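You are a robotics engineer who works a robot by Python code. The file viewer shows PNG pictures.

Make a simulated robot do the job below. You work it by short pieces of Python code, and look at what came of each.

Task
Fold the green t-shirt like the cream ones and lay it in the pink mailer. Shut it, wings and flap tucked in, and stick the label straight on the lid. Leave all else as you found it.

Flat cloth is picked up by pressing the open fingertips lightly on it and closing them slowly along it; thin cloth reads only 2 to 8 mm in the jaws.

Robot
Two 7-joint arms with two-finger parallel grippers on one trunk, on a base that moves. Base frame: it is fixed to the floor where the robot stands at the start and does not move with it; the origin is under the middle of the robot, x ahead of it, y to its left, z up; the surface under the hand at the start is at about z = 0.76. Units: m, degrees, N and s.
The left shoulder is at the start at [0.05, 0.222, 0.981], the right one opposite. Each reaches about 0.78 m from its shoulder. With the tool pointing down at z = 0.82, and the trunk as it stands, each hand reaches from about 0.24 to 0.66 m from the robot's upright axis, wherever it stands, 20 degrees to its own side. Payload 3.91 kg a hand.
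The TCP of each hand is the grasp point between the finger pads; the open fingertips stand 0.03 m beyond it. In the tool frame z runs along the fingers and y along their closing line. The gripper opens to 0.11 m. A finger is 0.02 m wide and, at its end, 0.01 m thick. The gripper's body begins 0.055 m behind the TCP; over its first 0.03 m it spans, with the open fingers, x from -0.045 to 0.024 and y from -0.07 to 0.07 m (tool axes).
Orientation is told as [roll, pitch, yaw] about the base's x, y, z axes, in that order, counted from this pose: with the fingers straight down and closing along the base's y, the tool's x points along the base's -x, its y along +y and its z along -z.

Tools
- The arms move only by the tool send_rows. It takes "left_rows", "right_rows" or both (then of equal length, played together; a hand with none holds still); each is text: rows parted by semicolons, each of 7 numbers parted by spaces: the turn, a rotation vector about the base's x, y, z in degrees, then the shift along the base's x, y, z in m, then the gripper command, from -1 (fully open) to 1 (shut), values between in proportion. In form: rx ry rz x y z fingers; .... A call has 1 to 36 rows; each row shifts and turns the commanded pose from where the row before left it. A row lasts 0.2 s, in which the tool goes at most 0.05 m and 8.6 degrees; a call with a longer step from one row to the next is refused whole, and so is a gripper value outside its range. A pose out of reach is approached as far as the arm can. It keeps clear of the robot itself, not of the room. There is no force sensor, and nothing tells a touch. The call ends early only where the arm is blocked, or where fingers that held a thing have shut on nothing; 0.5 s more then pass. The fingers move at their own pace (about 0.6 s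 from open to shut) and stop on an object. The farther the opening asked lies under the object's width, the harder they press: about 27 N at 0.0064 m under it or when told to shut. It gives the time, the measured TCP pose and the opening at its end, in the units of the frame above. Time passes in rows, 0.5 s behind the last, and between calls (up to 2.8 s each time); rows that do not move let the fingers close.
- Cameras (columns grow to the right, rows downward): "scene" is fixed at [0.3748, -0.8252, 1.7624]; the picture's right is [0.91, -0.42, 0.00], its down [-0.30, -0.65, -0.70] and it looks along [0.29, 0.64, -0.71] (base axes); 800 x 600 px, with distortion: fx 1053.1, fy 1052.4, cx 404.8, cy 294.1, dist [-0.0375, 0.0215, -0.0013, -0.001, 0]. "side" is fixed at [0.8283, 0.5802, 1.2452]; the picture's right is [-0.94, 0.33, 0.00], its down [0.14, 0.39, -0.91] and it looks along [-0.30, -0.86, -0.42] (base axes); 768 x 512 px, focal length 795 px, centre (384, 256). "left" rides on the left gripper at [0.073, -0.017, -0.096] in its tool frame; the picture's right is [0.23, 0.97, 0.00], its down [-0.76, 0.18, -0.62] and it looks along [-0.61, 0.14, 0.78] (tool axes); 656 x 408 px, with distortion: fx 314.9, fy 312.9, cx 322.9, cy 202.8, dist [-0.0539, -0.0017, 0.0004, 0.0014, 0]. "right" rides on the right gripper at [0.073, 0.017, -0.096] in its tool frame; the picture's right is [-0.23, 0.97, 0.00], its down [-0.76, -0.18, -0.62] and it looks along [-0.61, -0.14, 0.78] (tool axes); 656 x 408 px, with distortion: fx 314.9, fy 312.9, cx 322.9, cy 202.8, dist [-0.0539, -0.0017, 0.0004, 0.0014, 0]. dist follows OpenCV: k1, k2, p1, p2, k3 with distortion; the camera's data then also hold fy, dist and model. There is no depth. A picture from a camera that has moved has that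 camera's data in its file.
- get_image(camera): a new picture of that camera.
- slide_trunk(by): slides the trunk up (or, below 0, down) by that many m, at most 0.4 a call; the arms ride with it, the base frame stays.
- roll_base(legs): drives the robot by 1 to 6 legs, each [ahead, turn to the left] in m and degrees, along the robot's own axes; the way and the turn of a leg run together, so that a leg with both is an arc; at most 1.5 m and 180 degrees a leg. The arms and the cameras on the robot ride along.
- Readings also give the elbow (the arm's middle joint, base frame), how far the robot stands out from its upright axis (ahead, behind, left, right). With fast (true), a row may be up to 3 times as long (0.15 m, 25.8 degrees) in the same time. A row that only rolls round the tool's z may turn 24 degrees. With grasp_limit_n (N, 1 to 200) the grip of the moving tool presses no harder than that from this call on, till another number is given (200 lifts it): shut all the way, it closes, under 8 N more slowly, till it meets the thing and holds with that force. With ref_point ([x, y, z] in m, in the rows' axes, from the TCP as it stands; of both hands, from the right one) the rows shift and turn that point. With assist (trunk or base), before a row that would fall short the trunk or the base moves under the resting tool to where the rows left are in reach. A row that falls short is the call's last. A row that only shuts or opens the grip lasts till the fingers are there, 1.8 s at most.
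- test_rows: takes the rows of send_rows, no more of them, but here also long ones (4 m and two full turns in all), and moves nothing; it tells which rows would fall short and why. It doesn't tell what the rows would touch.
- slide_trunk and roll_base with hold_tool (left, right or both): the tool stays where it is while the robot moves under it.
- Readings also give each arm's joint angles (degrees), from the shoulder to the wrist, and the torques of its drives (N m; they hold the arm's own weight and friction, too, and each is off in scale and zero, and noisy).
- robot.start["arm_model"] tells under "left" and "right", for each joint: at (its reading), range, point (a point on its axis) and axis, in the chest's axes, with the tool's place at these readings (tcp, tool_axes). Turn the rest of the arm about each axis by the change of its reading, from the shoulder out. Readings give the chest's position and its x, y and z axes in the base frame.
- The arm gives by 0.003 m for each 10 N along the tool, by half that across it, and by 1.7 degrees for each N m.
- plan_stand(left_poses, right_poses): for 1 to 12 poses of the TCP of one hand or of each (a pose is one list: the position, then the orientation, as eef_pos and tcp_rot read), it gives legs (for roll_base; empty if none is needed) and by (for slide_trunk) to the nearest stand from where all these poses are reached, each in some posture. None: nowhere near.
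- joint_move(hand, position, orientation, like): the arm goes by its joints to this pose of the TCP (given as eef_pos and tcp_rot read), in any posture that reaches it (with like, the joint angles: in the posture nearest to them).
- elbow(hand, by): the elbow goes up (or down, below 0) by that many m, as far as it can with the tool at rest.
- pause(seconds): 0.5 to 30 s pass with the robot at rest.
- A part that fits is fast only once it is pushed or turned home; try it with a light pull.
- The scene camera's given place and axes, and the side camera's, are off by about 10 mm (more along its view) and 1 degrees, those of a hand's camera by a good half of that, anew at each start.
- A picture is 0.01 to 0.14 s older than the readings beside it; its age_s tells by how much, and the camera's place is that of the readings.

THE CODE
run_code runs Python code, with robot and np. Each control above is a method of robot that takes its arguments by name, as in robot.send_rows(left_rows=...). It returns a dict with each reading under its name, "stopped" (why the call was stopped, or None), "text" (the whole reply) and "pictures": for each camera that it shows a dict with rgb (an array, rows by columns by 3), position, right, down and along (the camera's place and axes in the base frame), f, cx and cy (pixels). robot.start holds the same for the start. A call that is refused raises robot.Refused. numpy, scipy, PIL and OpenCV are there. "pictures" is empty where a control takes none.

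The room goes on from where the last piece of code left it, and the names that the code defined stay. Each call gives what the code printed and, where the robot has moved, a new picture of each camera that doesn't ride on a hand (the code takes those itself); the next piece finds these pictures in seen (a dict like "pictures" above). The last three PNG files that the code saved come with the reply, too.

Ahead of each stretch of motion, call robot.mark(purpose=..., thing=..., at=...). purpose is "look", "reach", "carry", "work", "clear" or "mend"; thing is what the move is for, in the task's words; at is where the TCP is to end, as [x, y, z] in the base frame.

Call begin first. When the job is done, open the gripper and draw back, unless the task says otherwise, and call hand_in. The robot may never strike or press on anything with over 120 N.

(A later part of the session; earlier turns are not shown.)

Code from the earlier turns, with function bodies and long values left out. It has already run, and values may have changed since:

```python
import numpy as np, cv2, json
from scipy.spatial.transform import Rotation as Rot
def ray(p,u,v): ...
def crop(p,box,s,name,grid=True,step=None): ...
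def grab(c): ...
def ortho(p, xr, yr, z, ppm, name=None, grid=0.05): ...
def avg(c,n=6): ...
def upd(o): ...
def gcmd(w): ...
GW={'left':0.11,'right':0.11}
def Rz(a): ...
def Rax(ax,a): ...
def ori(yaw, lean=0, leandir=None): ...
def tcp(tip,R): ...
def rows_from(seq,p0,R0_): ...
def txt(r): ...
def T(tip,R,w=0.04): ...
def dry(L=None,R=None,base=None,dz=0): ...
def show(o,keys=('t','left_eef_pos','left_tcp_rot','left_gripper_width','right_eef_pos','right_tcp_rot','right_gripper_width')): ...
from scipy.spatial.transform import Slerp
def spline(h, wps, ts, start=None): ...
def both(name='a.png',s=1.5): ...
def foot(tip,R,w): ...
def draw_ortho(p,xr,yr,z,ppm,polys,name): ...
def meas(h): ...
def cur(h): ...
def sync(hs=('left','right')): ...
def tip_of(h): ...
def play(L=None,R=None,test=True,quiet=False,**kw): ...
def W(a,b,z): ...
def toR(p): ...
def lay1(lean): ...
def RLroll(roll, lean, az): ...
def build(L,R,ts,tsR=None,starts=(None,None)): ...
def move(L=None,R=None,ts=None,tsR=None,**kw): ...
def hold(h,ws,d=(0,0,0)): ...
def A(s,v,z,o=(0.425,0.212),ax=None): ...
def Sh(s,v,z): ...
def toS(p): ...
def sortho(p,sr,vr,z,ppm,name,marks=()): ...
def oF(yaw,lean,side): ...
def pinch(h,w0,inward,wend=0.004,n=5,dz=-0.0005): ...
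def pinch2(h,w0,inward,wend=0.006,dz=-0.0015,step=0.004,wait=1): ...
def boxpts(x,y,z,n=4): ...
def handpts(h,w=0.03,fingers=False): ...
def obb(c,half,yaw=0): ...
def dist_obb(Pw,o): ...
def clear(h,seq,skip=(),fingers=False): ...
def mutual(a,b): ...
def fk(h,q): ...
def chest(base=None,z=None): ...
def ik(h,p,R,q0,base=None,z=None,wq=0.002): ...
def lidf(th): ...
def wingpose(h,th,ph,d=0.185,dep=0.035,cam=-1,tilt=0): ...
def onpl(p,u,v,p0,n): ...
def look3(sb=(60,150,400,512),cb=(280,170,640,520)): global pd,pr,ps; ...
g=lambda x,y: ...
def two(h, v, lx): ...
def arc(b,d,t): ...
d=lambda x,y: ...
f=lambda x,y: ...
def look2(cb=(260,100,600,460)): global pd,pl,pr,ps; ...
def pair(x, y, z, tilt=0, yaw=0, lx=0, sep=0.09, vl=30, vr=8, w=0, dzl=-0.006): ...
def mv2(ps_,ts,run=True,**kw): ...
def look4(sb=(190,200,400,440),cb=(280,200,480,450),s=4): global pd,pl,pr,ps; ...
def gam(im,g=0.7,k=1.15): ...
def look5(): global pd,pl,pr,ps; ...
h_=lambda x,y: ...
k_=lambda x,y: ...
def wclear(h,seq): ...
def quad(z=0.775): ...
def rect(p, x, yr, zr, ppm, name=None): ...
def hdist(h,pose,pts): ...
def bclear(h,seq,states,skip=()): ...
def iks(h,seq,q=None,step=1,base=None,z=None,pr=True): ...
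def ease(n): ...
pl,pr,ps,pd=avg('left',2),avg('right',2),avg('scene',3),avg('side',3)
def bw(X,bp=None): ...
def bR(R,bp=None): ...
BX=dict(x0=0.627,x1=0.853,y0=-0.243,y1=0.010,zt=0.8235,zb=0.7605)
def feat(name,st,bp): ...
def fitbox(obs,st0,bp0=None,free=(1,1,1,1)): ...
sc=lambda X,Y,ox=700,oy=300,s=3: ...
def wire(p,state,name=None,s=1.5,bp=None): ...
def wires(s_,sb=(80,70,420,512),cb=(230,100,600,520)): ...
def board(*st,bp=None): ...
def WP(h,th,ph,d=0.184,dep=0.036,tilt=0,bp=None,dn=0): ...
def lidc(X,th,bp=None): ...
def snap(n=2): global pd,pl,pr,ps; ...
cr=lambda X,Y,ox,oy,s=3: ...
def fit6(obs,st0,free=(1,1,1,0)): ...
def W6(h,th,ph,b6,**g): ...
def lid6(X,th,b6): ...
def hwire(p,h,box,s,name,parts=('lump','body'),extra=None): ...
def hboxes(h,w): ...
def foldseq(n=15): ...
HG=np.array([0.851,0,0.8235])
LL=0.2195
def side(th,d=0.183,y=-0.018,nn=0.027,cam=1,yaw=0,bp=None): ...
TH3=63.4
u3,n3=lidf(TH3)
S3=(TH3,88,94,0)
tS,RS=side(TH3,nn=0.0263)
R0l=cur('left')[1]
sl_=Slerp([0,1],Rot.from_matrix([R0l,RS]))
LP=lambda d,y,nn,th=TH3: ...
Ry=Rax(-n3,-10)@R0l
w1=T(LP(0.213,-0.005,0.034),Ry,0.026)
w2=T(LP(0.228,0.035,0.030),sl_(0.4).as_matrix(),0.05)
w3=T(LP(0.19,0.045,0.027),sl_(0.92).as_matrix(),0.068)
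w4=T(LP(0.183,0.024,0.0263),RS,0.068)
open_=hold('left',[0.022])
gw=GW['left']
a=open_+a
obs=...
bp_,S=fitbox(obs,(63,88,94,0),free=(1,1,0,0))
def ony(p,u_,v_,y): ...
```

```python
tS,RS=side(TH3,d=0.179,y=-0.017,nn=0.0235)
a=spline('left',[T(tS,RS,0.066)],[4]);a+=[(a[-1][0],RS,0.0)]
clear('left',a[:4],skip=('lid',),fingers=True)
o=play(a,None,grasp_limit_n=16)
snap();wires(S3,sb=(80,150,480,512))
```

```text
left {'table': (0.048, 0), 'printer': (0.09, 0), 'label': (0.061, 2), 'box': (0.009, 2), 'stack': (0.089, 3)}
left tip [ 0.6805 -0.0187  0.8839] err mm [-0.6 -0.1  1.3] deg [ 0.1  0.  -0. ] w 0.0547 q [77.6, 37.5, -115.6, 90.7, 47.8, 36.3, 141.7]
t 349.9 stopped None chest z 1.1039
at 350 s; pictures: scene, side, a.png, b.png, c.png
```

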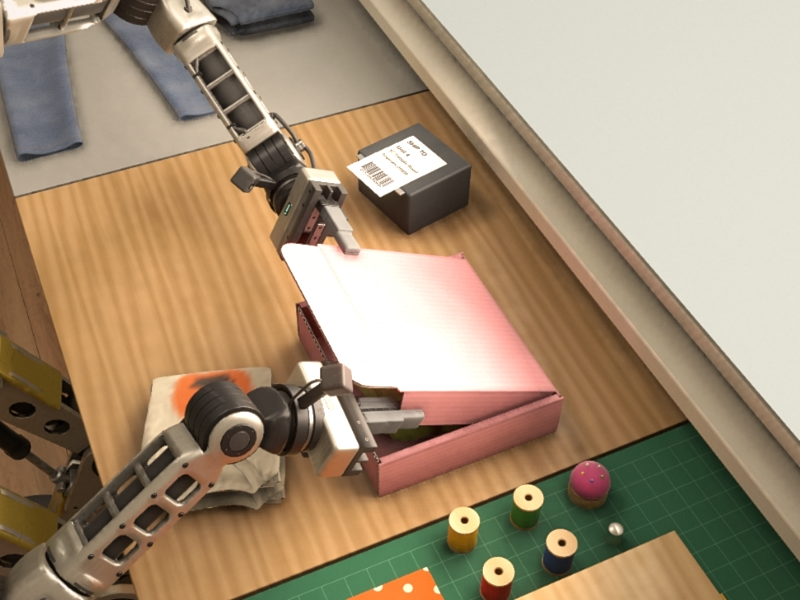

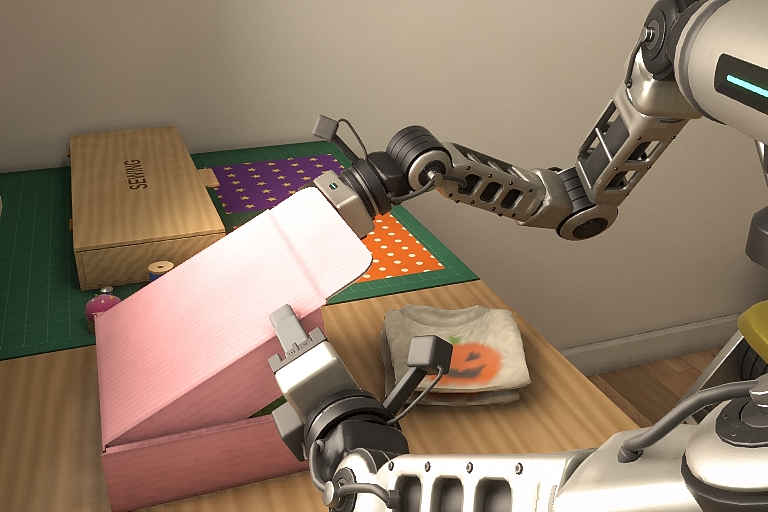

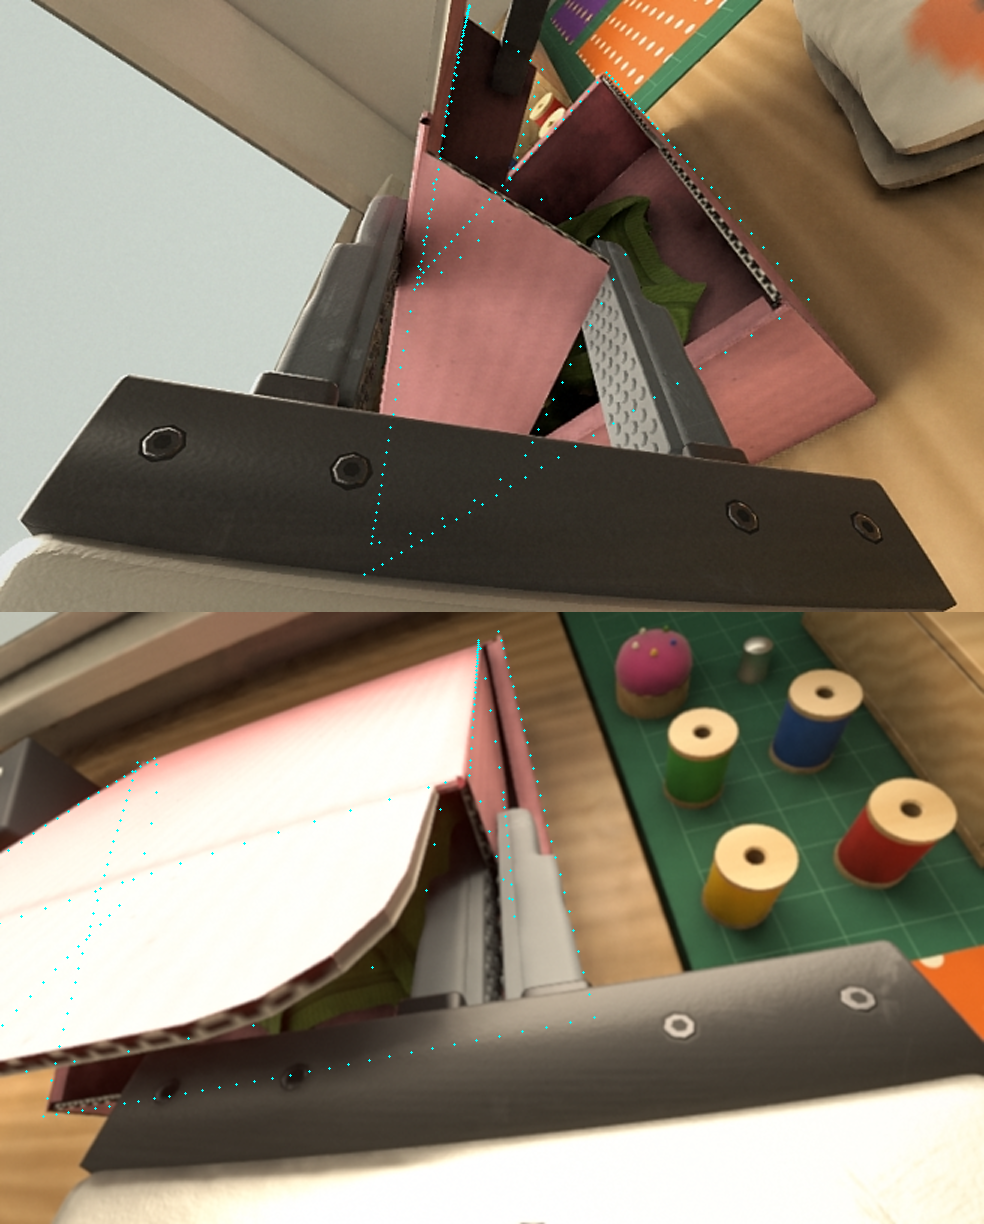

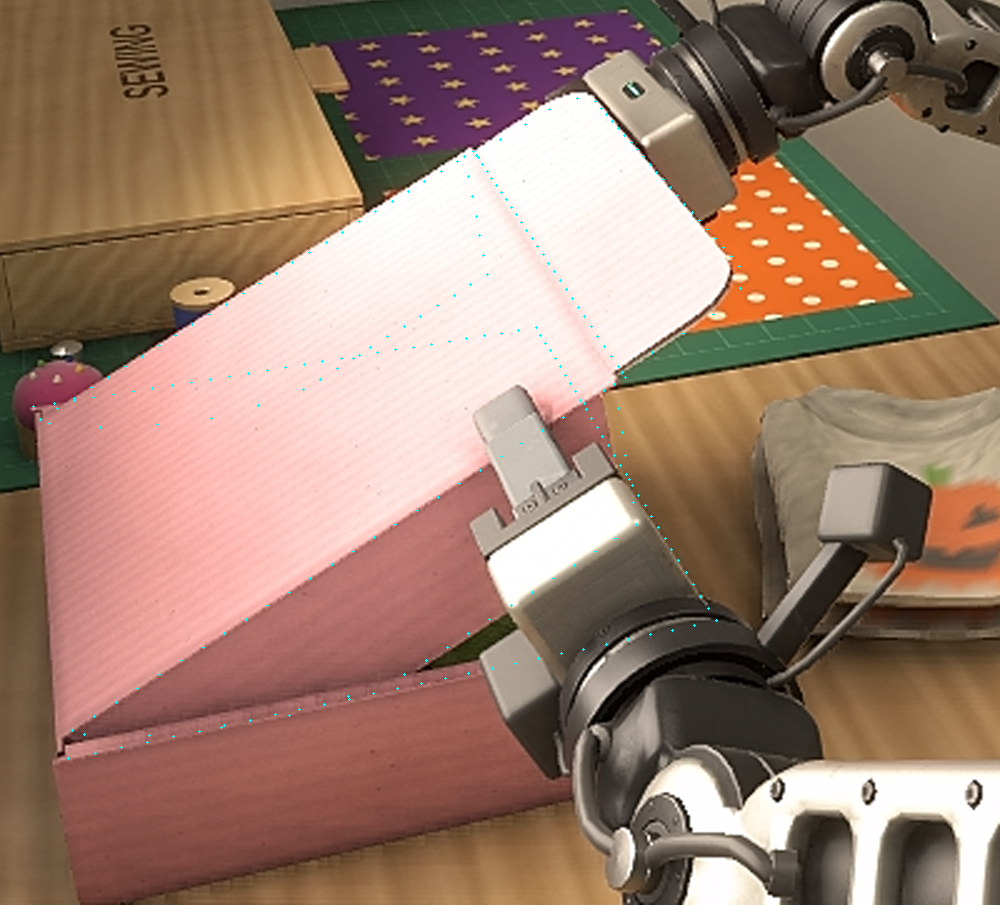

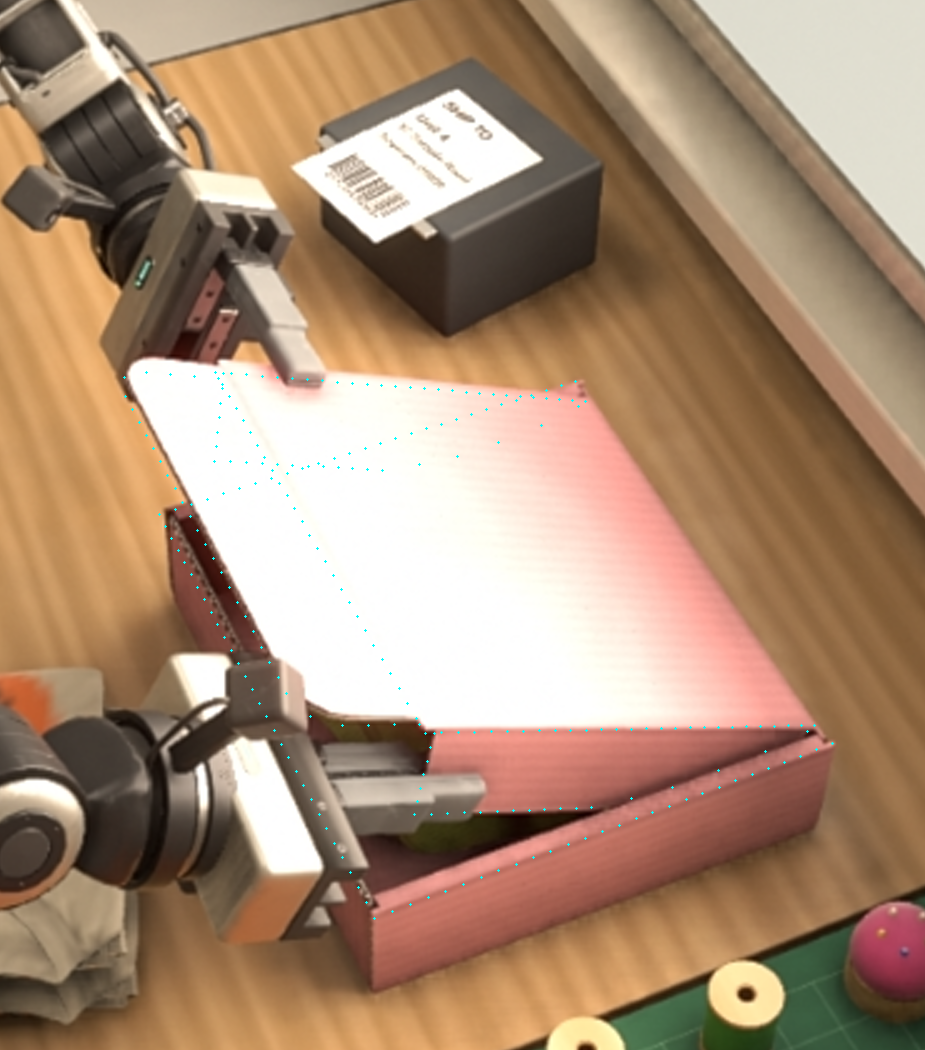

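```python
BP=np.array([0.0035,-0.0005,-0.5]);TH3=63.2;HG=np.array([0.851,0,0.8245]);BX['zt']=0.8245;u3,n3=lidf(TH3);S3=(TH3,87,88,0)
def pitch(a,yaw=0):
    a=np.radians(a);z=np.array([np.sin(a),0,-np.cos(a)]);x=np.array([np.cos(a),0,np.sin(a)]);return Rz(yaw)@np.stack([x,np.cross(z,x),z],1)
def flappush(ps_,a,y=-0.05,s=0.043,th=None,gap=0):
    th=TH3 if th is None else th;u,n=lidf(th);f=np.radians(ps_);v=np.cos(f)*u+np.sin(f)*n;m=-np.sin(f)*u+np.cos(f)*n;R=pitch(a)
    tip=HG+[0,y,0]+LL*u+s*v-(0.0015+0.009*abs(R[:,0]@m)+gap)*m;return bw(tip),bR(R)
LP=lambda d,y,nn,th=None:bw(HG+lidf(TH3 if th is None else th)[0]*d+lidf(TH3 if th is None else th)[1]*nn+[0,y,0])
print(lidc(tip_of('right'),TH3))
R0r=cur('right')[1];tp,Rp=flappush(0,42,gap=0.012)
w1=T(LP(0.216,-0.234,0.034),R0r,0.02)
w2=T(LP(0.235,-0.258,0.018),bR(pitch(58)),0.008)
w3=T(LP(0.245,-0.245,-0.03),bR(pitch(50)),0.0)
w4=T(LP(0.255,-0.11,-0.04),bR(pitch(44)),0.0)
w5=T(tp,Rp,0.0)
open_=hold('right',[0.02]);gw=GW['right'];GW['right']=0.02
_,b=build(None,[w1,w2,w3,w4,w5],[2,4,6,10,13]);GW['right']=gw;b=open_+b;print(len(b))
bclear('right',b[2:],[S3]*len(b));clear('right',b,skip=('lid',),fingers=True);mutual([(*cur('left'),0.055)],b);qq=iks('right',b,step=3)
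pss=115*ease(10);c=[T(*flappush(p_,42+18*p_/115),0.0) for p_ in pss]
clear('right',c,skip=('lid',),fingers=True);mutual([(*cur('left'),0.055)],c);iks('right',c,q=qq[-1][0],step=3);bclear('right',c,[(TH3,87,88,p_) for p_ in pss],skip=(('flap','tip'),));bclear('left',[(*cur('left'),0.055)],[(TH3,87,88,125)]);dry(None,b+c)
```

```text
[ 0.1773 -0.2296  0.0363]
14
right {'lid': (0.0198, 'tip-', 1), 'wleft': (0.0636, 'tip-', 11), 'wright': (0.0132, 'tip-', 0), 'flap': (0.0096, 'fin-', 3)}
right {'table': (0.102, 0), 'printer': (0.289, 13), 'label': (0.272, 13), 'box': (0.039, 0), 'stack': (0.086, 0)}
hands apart 0.073 13
0 [   6.   34.  -10.  121. -158.   52.   21.] 0.0 elbow [ 0.22 -0.28  0.86]
3 [   1.   42.   -3.  130. -150.   58.   22.] 0.0 elbow [ 0.19 -0.31  0.88]
6 [  27.   45.  -11.  127. -137.   85.   24.] 0.0 elbow [ 0.28 -0.34  0.92]
9 [  43.   31.  -28.  131. -145.  105.   36.] 0.0 elbow [ 0.36 -0.3   0.92]
12 [  49.   20.  -42.  131. -151.  113.   48.] 0.0 elbow [ 0.41 -0.25  0.93]
13 [  51.   20.  -46.  131. -151.  113.   51.] 0.0 elbow [ 0.41 -0.25  0.94]
right {'table': (0.112, 9), 'printer': (0.248, 9), 'label': (0.231, 9), 'box': (0.048, 9), 'stack': (0.089, 9)}
hands apart 0.026 9
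0 [  48.   22.  -48.  133. -153.  111.   52.] 0.0 elbow [ 0.4  -0.26  0.93]
3 [  45.   29.  -57.  137. -162.  101.   58.] 0.0 elbow [ 0.37 -0.29  0.92]
6 [  97.   32. -119.  133. -162.   78.  109.] 0.0 elbow [ 0.43 -0.31  1.12]
9 [ 119.    8. -145.  130. -162.   70.  143.] 2.3 elbow [ 0.47 -0.21  1.23]
right {'lid': (0.0308, 'tip+', 9), 'wleft': (0.0366, 'fin-', 9), 'wright': (0.1459, 'body', 9), 'flap': (0.0127, 'fin+', 0)}
left {'lid': (0.0007, 'tip-', 0), 'wleft': (0.0003, 'tip+', 0), 'wright': (0.2134, 'tip-', 0), 'flap': (0.0116, 'tip+', 0)}
every row is in reach
at 350 s; pictures: scene, side
```

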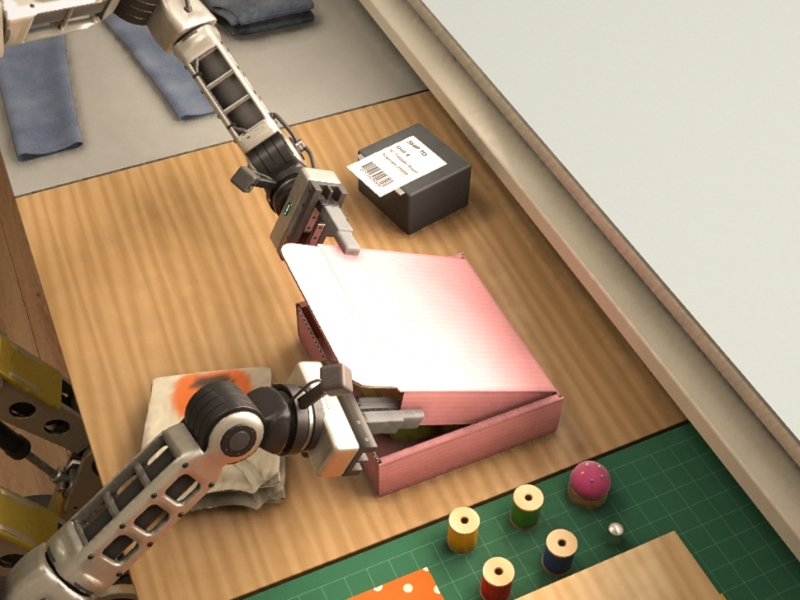

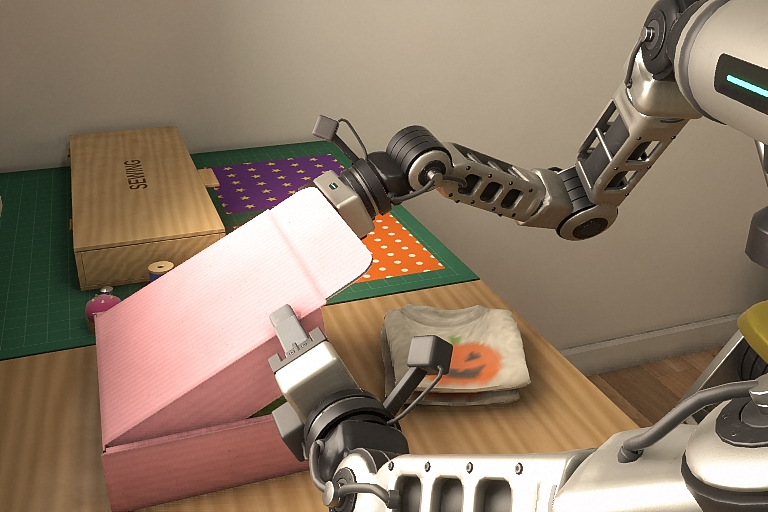

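```python
def flappush(ps_,a,y=-0.05,s=0.042,th=None,gap=0,yaw=0,roll=0):
    th=TH3 if th is None else th;u,n=lidf(th);f=np.radians(ps_);v=np.cos(f)*u+np.sin(f)*n;m=-np.sin(f)*u+np.cos(f)*n;R=pitch(a,yaw)@Rz(roll)
    sup=0.007*abs(R[:,0]@m)+0.007*abs(R[:,1]@m)+0.002*(1-R[:,2]@m)
    tip=HG+[0,y,0]+LL*u+s*v-(0.0015+sup+gap)*m;return bw(tip),bR(R)
for yaw,a0,a1,roll in((20,42,55,0),(30,42,55,0),(30,45,60,0),(40,48,60,0),(30,42,55,-25),(30,42,55,25)):
    print('--',yaw,a0,a1,roll)
    q=qq[6][0]
    for p_ in(0,40,80,115,130):
        tp,Rp=flappush(p_,a0+(a1-a0)*p_/115,yaw=yaw,roll=roll);q,e,pts=ik('right',tcp(tp,Rp),Rp,q);print(p_,np.round(q),round(e,1),np.round(pts[3],2))
```

```text
-- 20 42 55 0
0 [  42.   24.  -35.  132. -140.  102.   28.] 0.0 [ 0.38 -0.27  0.91]
40 [  32.   29.  -36.  136. -147.   92.   27.] 0.0 [ 0.33 -0.28  0.89]
80 [  25.   31.  -37.  133. -153.   79.   25.] 0.0 [ 0.3  -0.28  0.87]
115 [  23.   31.  -37.  130. -156.   71.   23.] 0.0 [ 0.29 -0.28  0.87]
130 [  23.   31.  -37.  128. -157.   68.   23.] 0.0 [ 0.29 -0.28  0.87]
-- 30 42 55 0
0 [  42.   28.  -32.  129. -130.   97.   18.] 0.0 [ 0.37 -0.28  0.91]
40 [  31.   31.  -31.  133. -136.   87.   16.] 0.0 [ 0.32 -0.29  0.89]
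80 [  24.   33.  -31.  131. -141.   75.   12.] 0.0 [ 0.29 -0.29  0.88]
115 [  21.   32.  -31.  127. -142.   67.    8.] 0.0 [ 0.28 -0.29  0.87]
130 [  21.   32.  -31.  125. -142.   64.    7.] 0.0 [ 0.29 -0.28  0.87]
-- 30 45 60 0
0 [  39.   29.  -31.  131. -132.   93.   18.] 0.0 [ 0.36 -0.29  0.91]
40 [  28.   33.  -30.  135. -138.   82.   15.] 0.0 [ 0.31 -0.29  0.88]
80 [  20.   34.  -30.  132. -142.   69.   10.] 0.0 [ 0.27 -0.29  0.87]
115 [  17.   33.  -30.  127. -144.   59.    7.] 0.0 [ 0.27 -0.28  0.87]
130 [  17.   32.  -30.  125. -143.   56.    5.] 0.0 [ 0.27 -0.28  0.86]
-- 40 48 60 0
0 [  36.   32.  -27.  128. -122.   86.    5.] 0.0 [ 0.34 -0.3   0.91]
40 [  25.   34.  -25.  131. -126.   76.    1.] 0.0 [ 0.3  -0.3   0.89]
80 [  19.   34.  -25.  128. -128.   66.   -5.] 0.0 [ 0.27 -0.29  0.87]
115 [  18.   33.  -25.  123. -127.   60.  -11.] 0.0 [ 0.27 -0.29  0.87]
130 [  18.   32.  -25.  120. -126.   57.  -13.] 0.0 [ 0.27 -0.28  0.86]
-- 30 42 55 -25
0 [  44.   31.  -35.  129. -128.   94.   -4.] 0.0 [ 0.37 -0.3   0.93]
40 [  34.   35.  -35.  133. -135.   83.   -6.] 0.0 [ 0.32 -0.31  0.91]
80 [  27.   36.  -35.  131. -140.   72.  -10.] 0.0 [ 0.3  -0.31  0.89]
115 [  25.   36.  -35.  127. -142.   64.  -13.] 0.0 [ 0.29 -0.3   0.88]
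130 [  24.   35.  -35.  125. -142.   61.  -14.] 0.0 [ 0.29 -0.3   0.88]
-- 30 42 55 25
0 [  39.   23.  -28.  129. -133.  101.   40.] 0.0 [ 0.37 -0.26  0.9 ]
40 [  28.   27.  -27.  134. -138.   91.   37.] 0.0 [ 0.32 -0.27  0.87]
80 [  21.   28.  -27.  131. -142.   79.   32.] 0.0 [ 0.29 -0.27  0.86]
115 [  19.   27.  -27.  127. -143.   70.   29.] 0.0 [ 0.28 -0.26  0.85]
130 [  18.   27.  -27.  125. -143.   67.   27.] 0.0 [ 0.28 -0.26  0.85]
at 350 s; pictures: none, as the robot has not moved
```

```python
tp,Rp=flappush(0,44,gap=0.012,yaw=30)
w1=T(LP(0.216,-0.234,0.034),R0r,0.02)
w2=T(LP(0.235,-0.258,0.018),bR(pitch(58,6)),0.008)
w3=T(LP(0.247,-0.245,-0.03),bR(pitch(52,14)),0.0)
w4=T(LP(0.257,-0.11,-0.04),bR(pitch(46,26)),0.0)
w5=T(tp,Rp,0.0)
open_=hold('right',[0.02]);gw=GW['right'];GW['right']=0.02
_,b=build(None,[w1,w2,w3,w4,w5],[2,4,6,10,13]);GW['right']=gw;b=open_+b;print(len(b))
bclear('right',b[2:],[S3]*len(b));mutual([(*cur('left'),0.055)],b)
robot.mark(purpose='reach',thing="pink mailer's flap",at=[float(x) for x in b[-1][0]])
o=play(None,b)
snap();wires(S3,sb=(80,150,480,512))
```

```text
14
right {'lid': (0.0203, 'tip-', 1), 'wleft': (0.0662, 'tip-', 11), 'wright': (0.0132, 'tip-', 0), 'flap': (0.0116, 'tip-', 11)}
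hands apart 0.076 13
right tip [ 0.632  -0.0493  0.9635] err mm [0.2 0.1 0.8] deg [0.2 0.  0.1] w 0.0 q [46.8, 33.3, -36.7, 129.3, -126.5, 89.8, 22.7]
t 353.4 stopped None chest z 1.1039
at 353 s; pictures: scene, side, a.png, b.png, c.png
```

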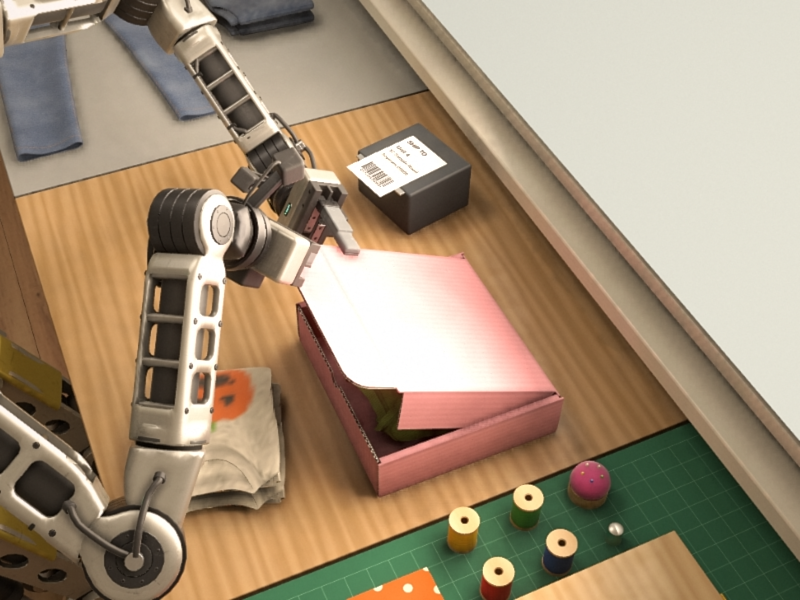

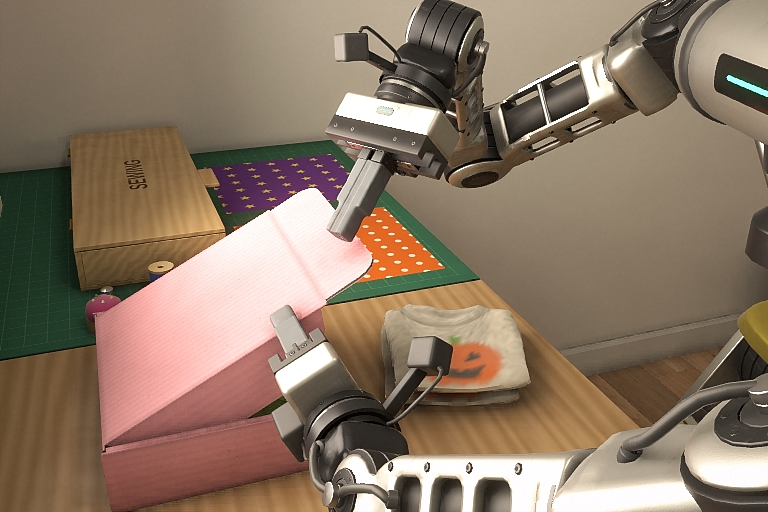

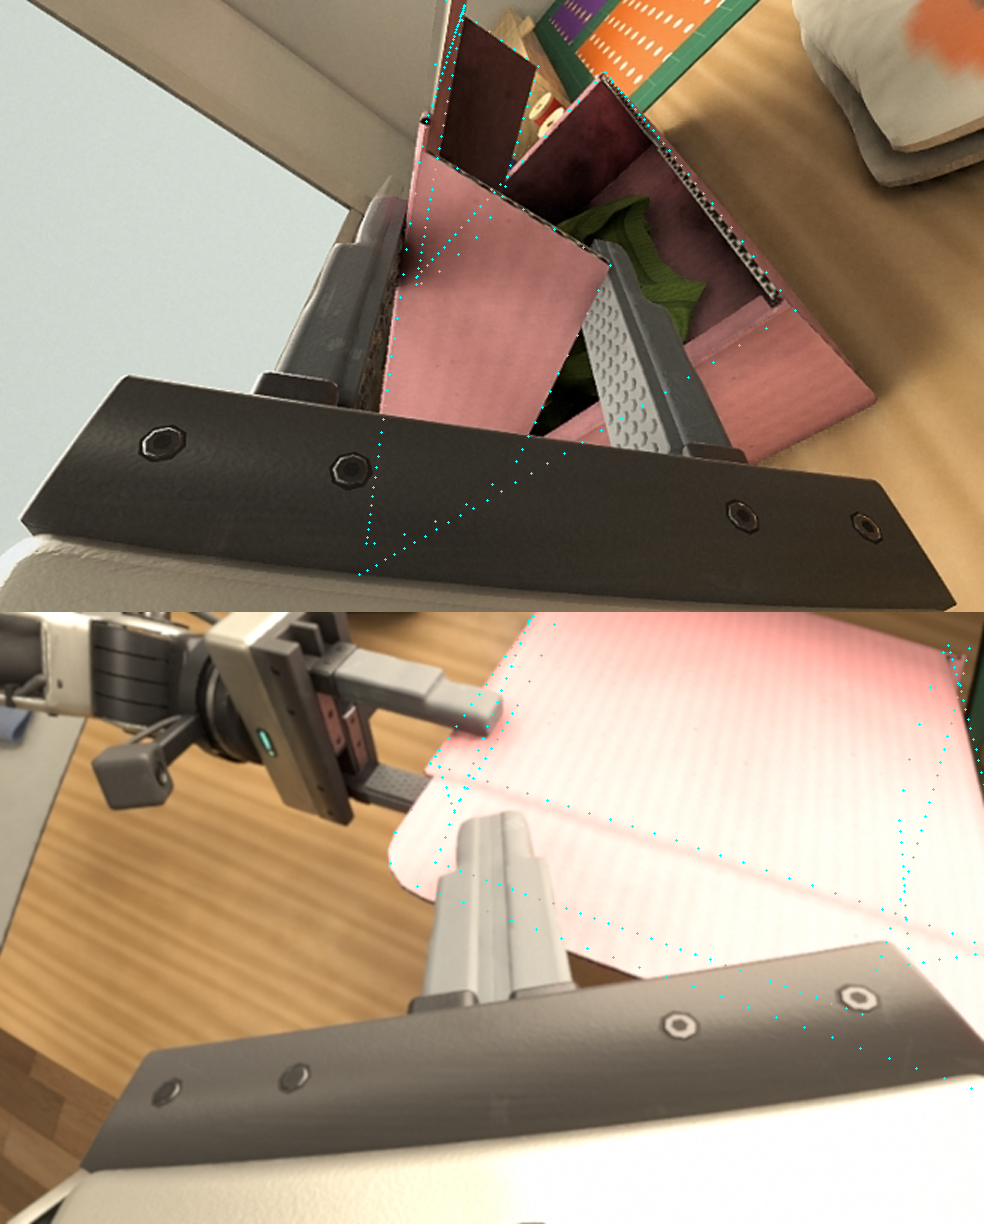

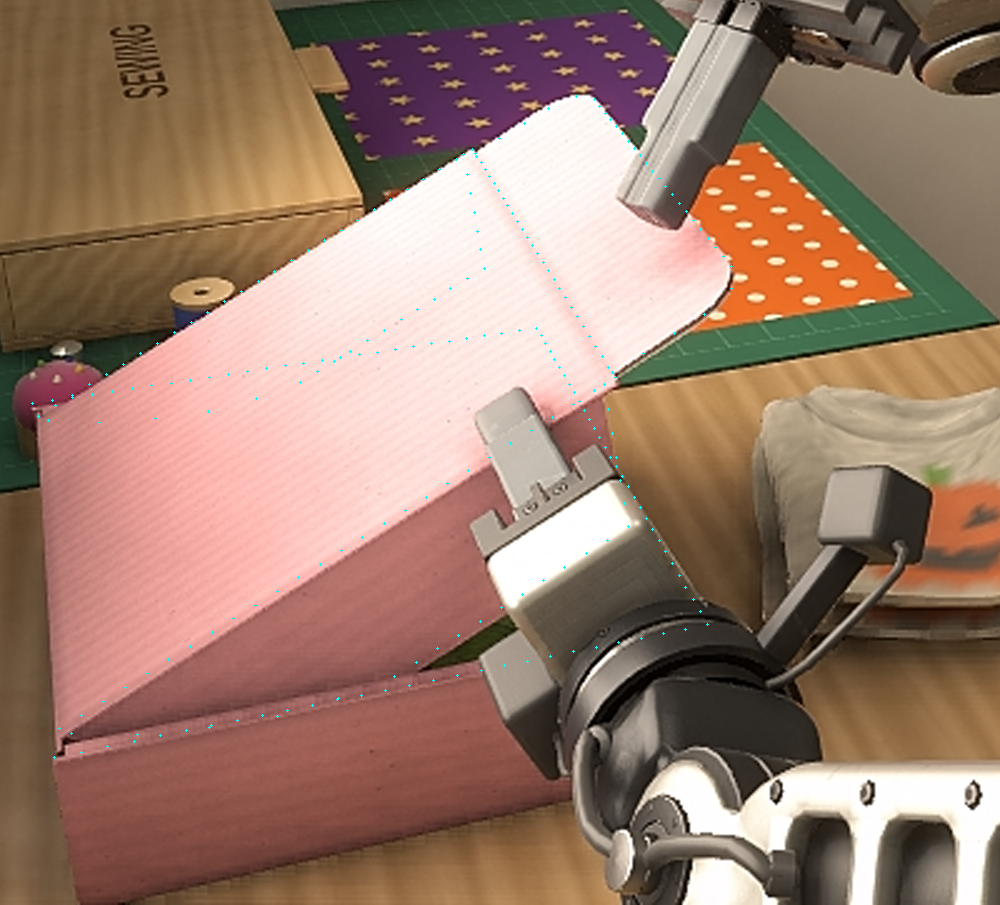

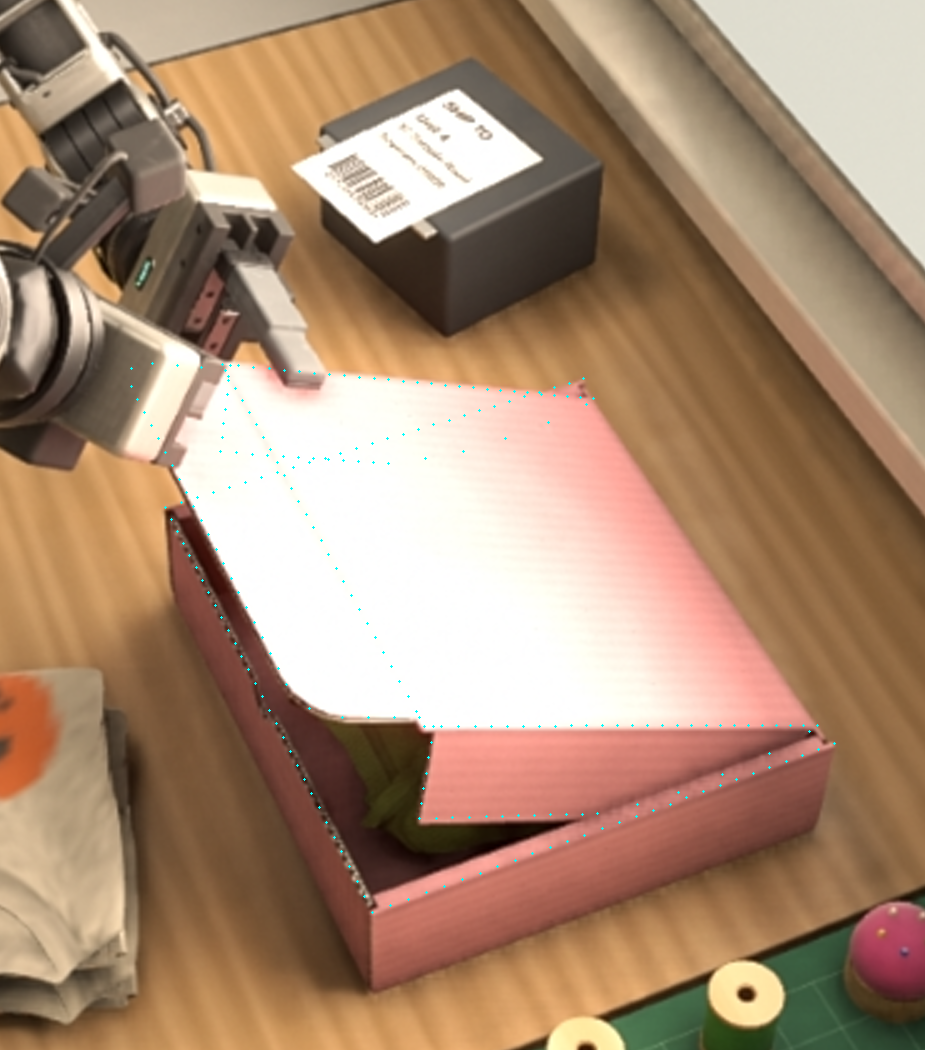

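```python
La47,Ra47,Sa47,Da47=pl,pr,ps,pd
PS=118;k_=ease(9);pss=-8+(PS+8)*k_
c=[T(*flappush(p_,44+14*max(p_,0)/115,yaw=30),0.0) for p_ in pss]
c+=[c[-1]]
c2=[T(*flappush(p_,58,yaw=30),0.0) for p_ in(108,90,76)]
mutual([(*cur('left'),0.055)],c+c2);clear('right',c,skip=('lid',),fingers=True)
robot.mark(purpose='work',thing="pink mailer's flap",at=[float(x) for x in c[-1][0]])
o=play(None,c);p1=(grab('left'),grab('side'),grab('scene'));print('left w',o['left_gripper_width'])
pl,pd,ps=p1;pr=grab('right');wires((TH3,87,88,PS),sb=(80,150,480,512))
```

```text
hands apart 0.032 8
right {'table': (0.112, 8), 'printer': (0.251, 8), 'label': (0.234, 8), 'box': (0.049, 8), 'stack': (0.092, 8)}
right tip [ 0.6494 -0.0488  0.8849] err mm [-2.   0.8  3.3] deg [ 0.4 -0.6  0.1] w 0.0 q [23.5, 39.1, -37.4, 127.8, -143.4, 56.5, 14.5]
t 355.7 stopped None chest z 1.1039
left w 0.0547
at 356 s; pictures: scene, side, a.png, b.png, c.png
```

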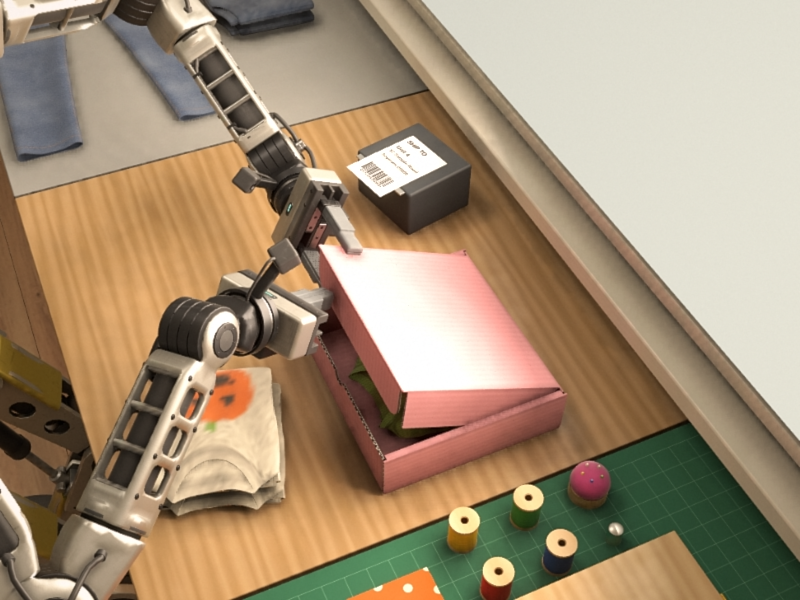

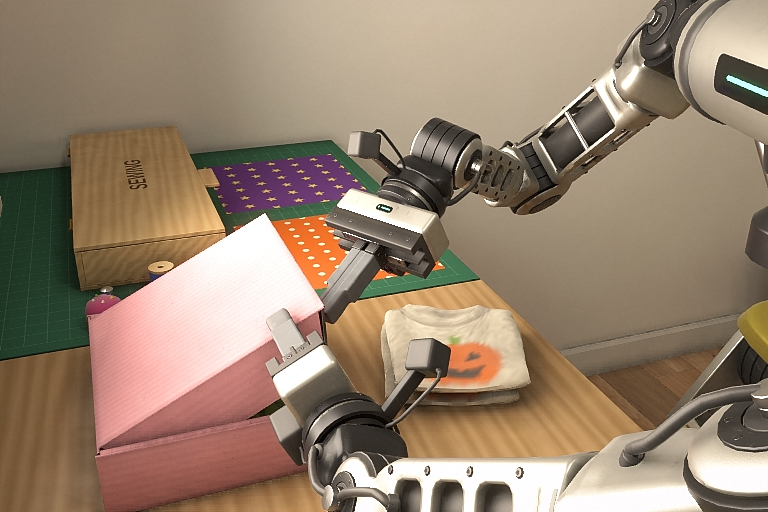

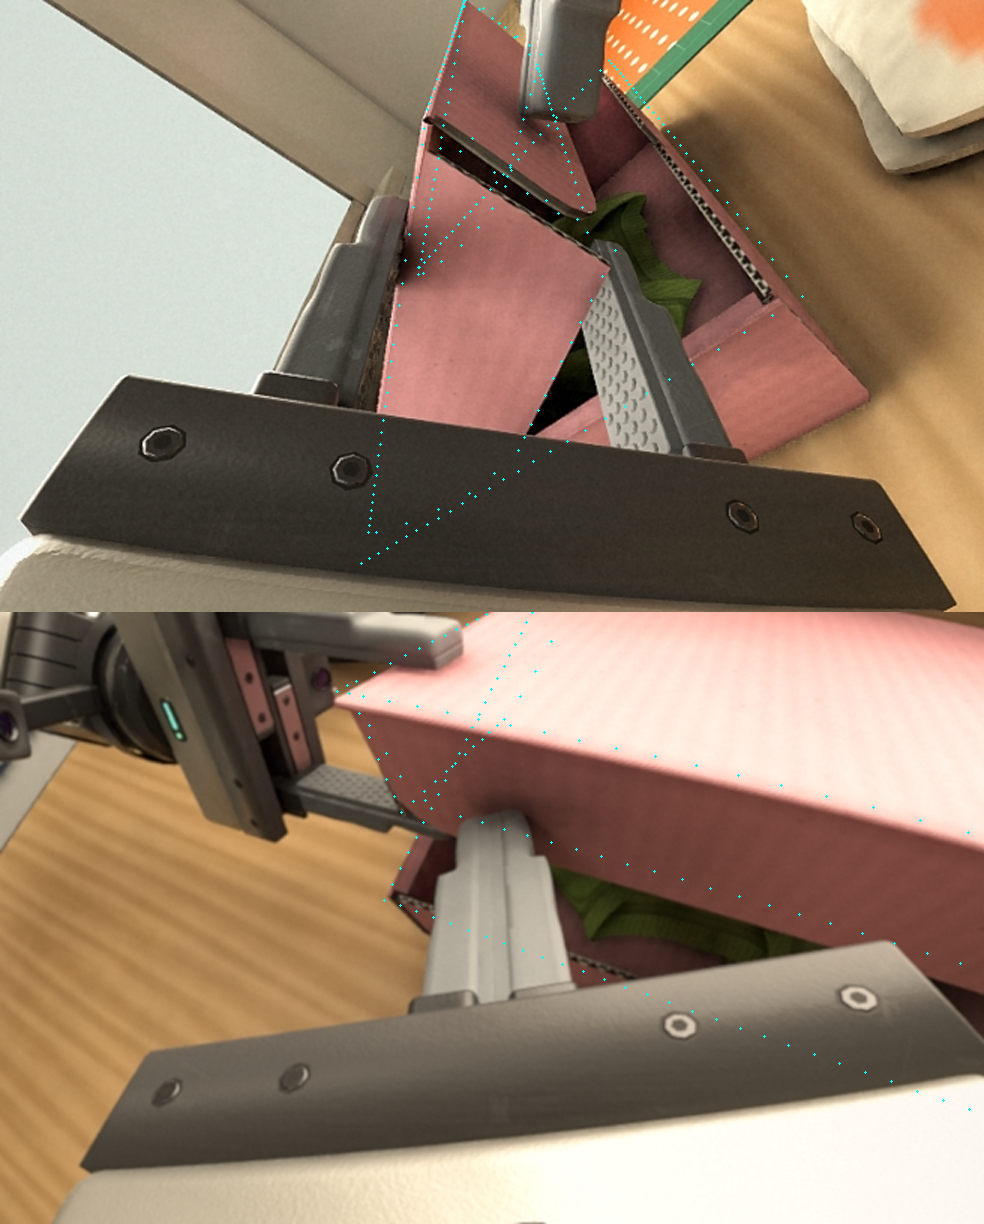

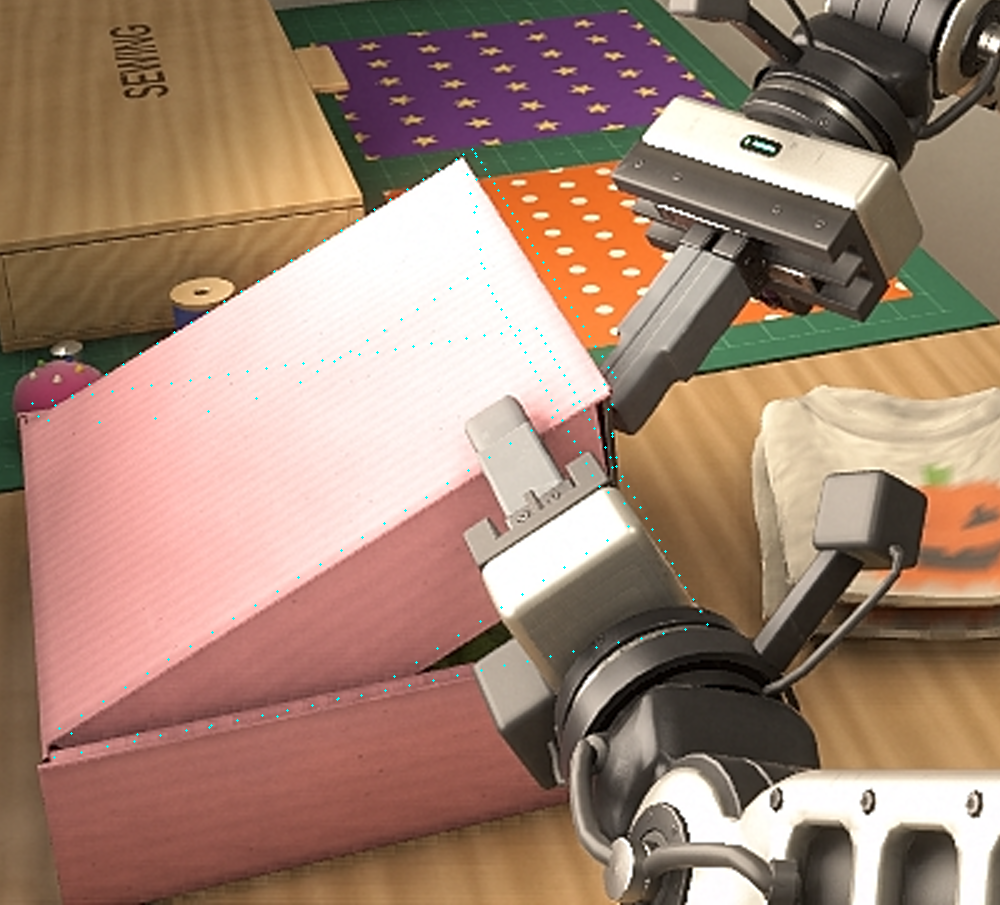

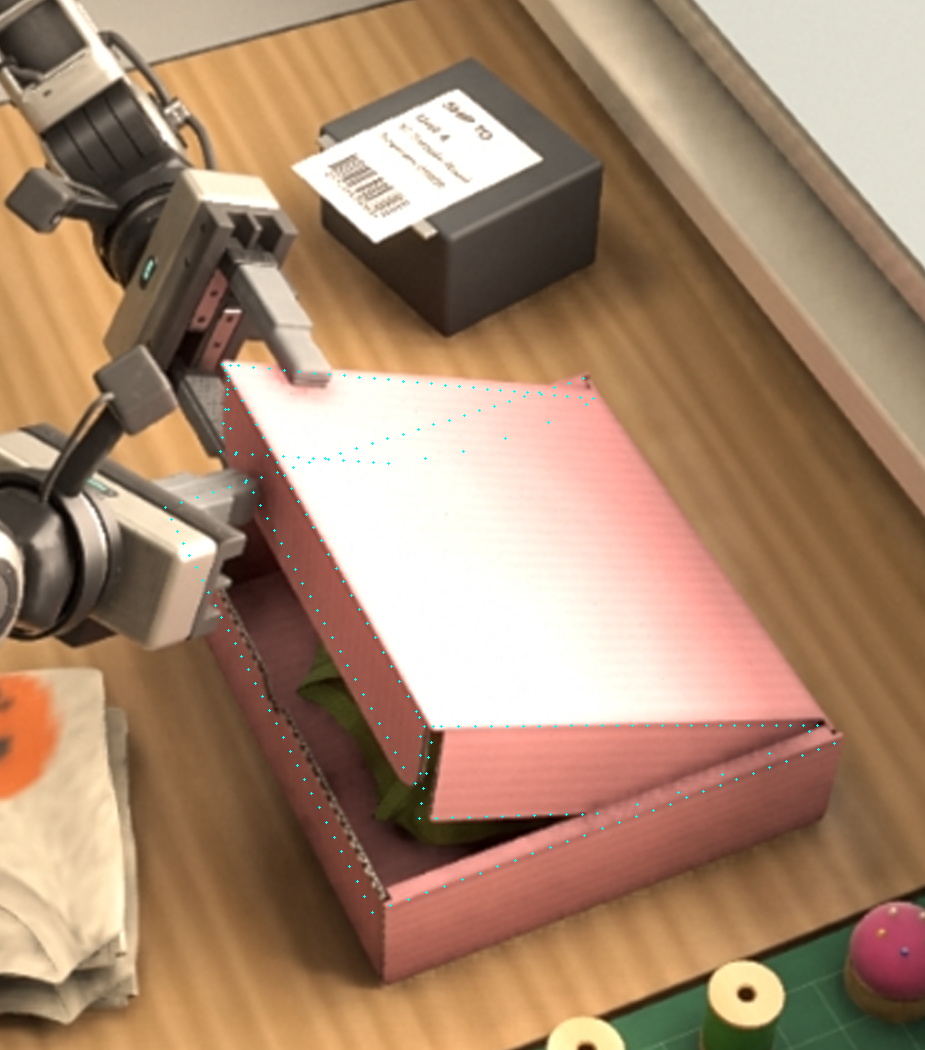

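```python
La48,Ra48,Sa48,Da48=avg('left',3),pr,ps,pd
crop(La48,(250,0,450,200),5,'a.png');crop(La47,(250,0,450,200),5,'b.png')
print(tip_of('left'),cur('left')[0]+0.03*cur('left')[1][:,2],np.degrees(Rot.from_matrix(meas('left')[1]@cur('left')[1].T).as_rotvec()))
```

```text
[ 0.6841 -0.0172  0.8814] [ 0.6811 -0.0186  0.8826] [ 0.4503 -0.1935  0.7112]
at 356 s; pictures: a.png, b.png
```

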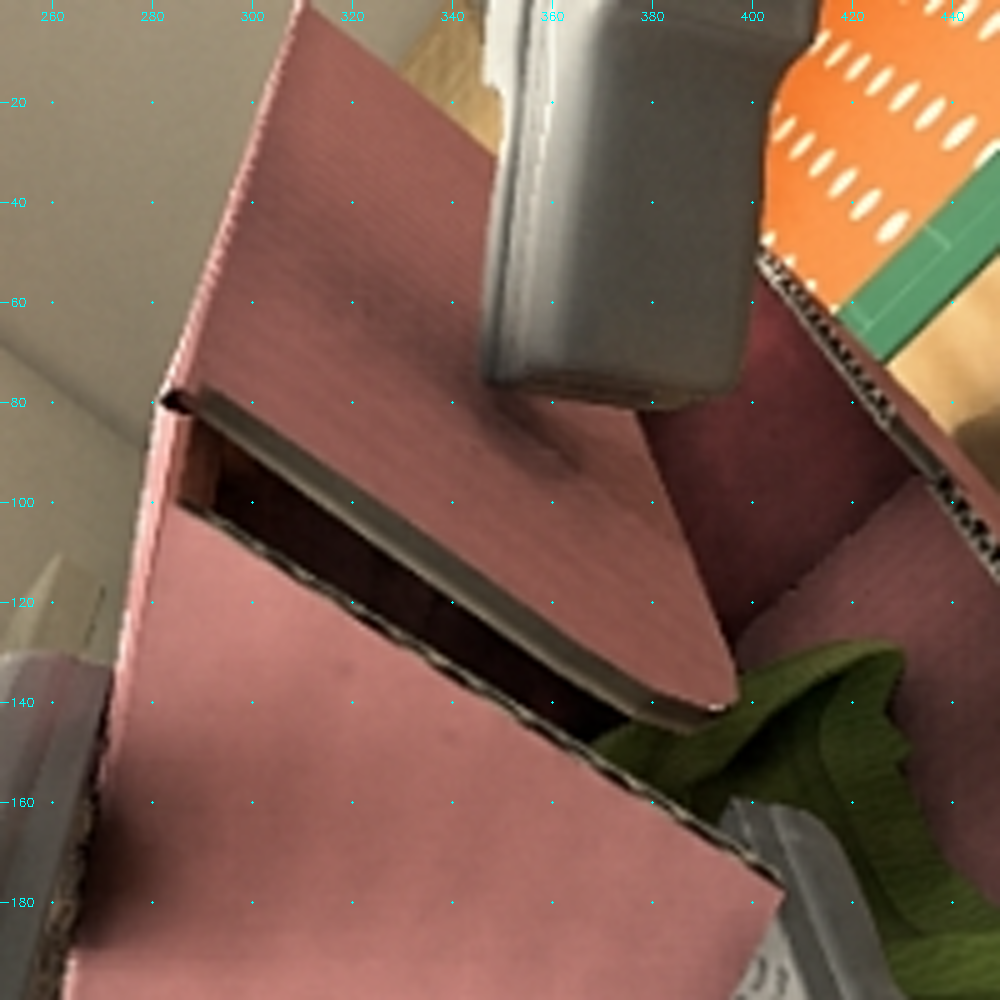

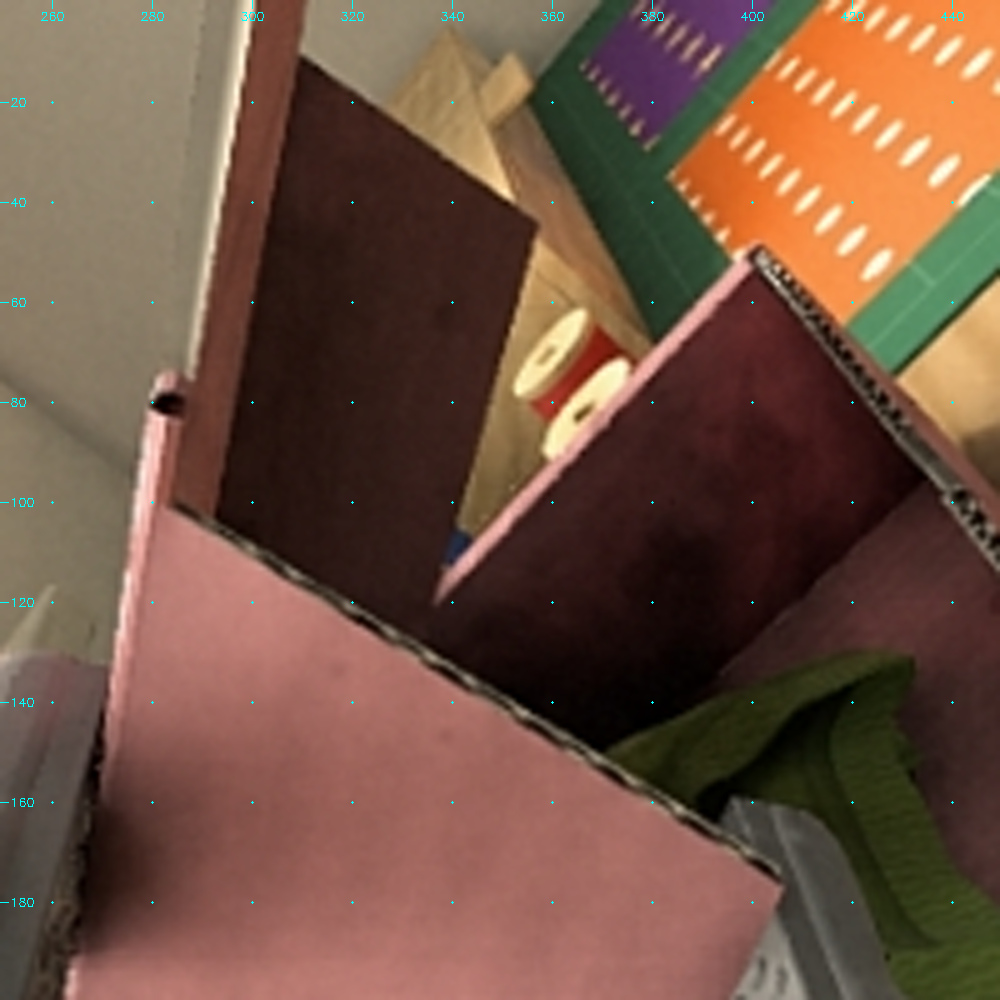

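```python
def flapang(p,a,b):
    A=lidc(ony(p,*a,-0.0105),TH3);B=lidc(ony(p,*b,-0.0105),TH3);print(A,B);return np.degrees(np.arctan2(B[2]-A[2],B[0]-A[0]))
print('psi',flapang(La48,cr(205,388,250,0,5),cr(560,635,250,0,5)))
c2=[T(*flappush(p_,58,yaw=30),0.0) for p_ in(106,88,72,66)]
o=play(None,c2)
snap();La49=pl;crop(pl,(250,0,450,200),5,'a.png');print(tip_of('left'))
```

```text
[ 0.2163 -0.0107  0.002 ] [ 0.2034 -0.0107  0.0322]
psi 113.12986310217303
right tip [ 0.6224 -0.0491  0.9021] err mm [-0.1  0.3  0. ] deg [ 0.2 -0.1  0.1] w 0.0 q [22.6, 41.5, -35.4, 134.6, -142.7, 61.2, 17.9]
t 356.9 stopped None chest z 1.1039
[ 0.681  -0.0179  0.8835]
at 357 s; pictures: scene, side, a.png
```

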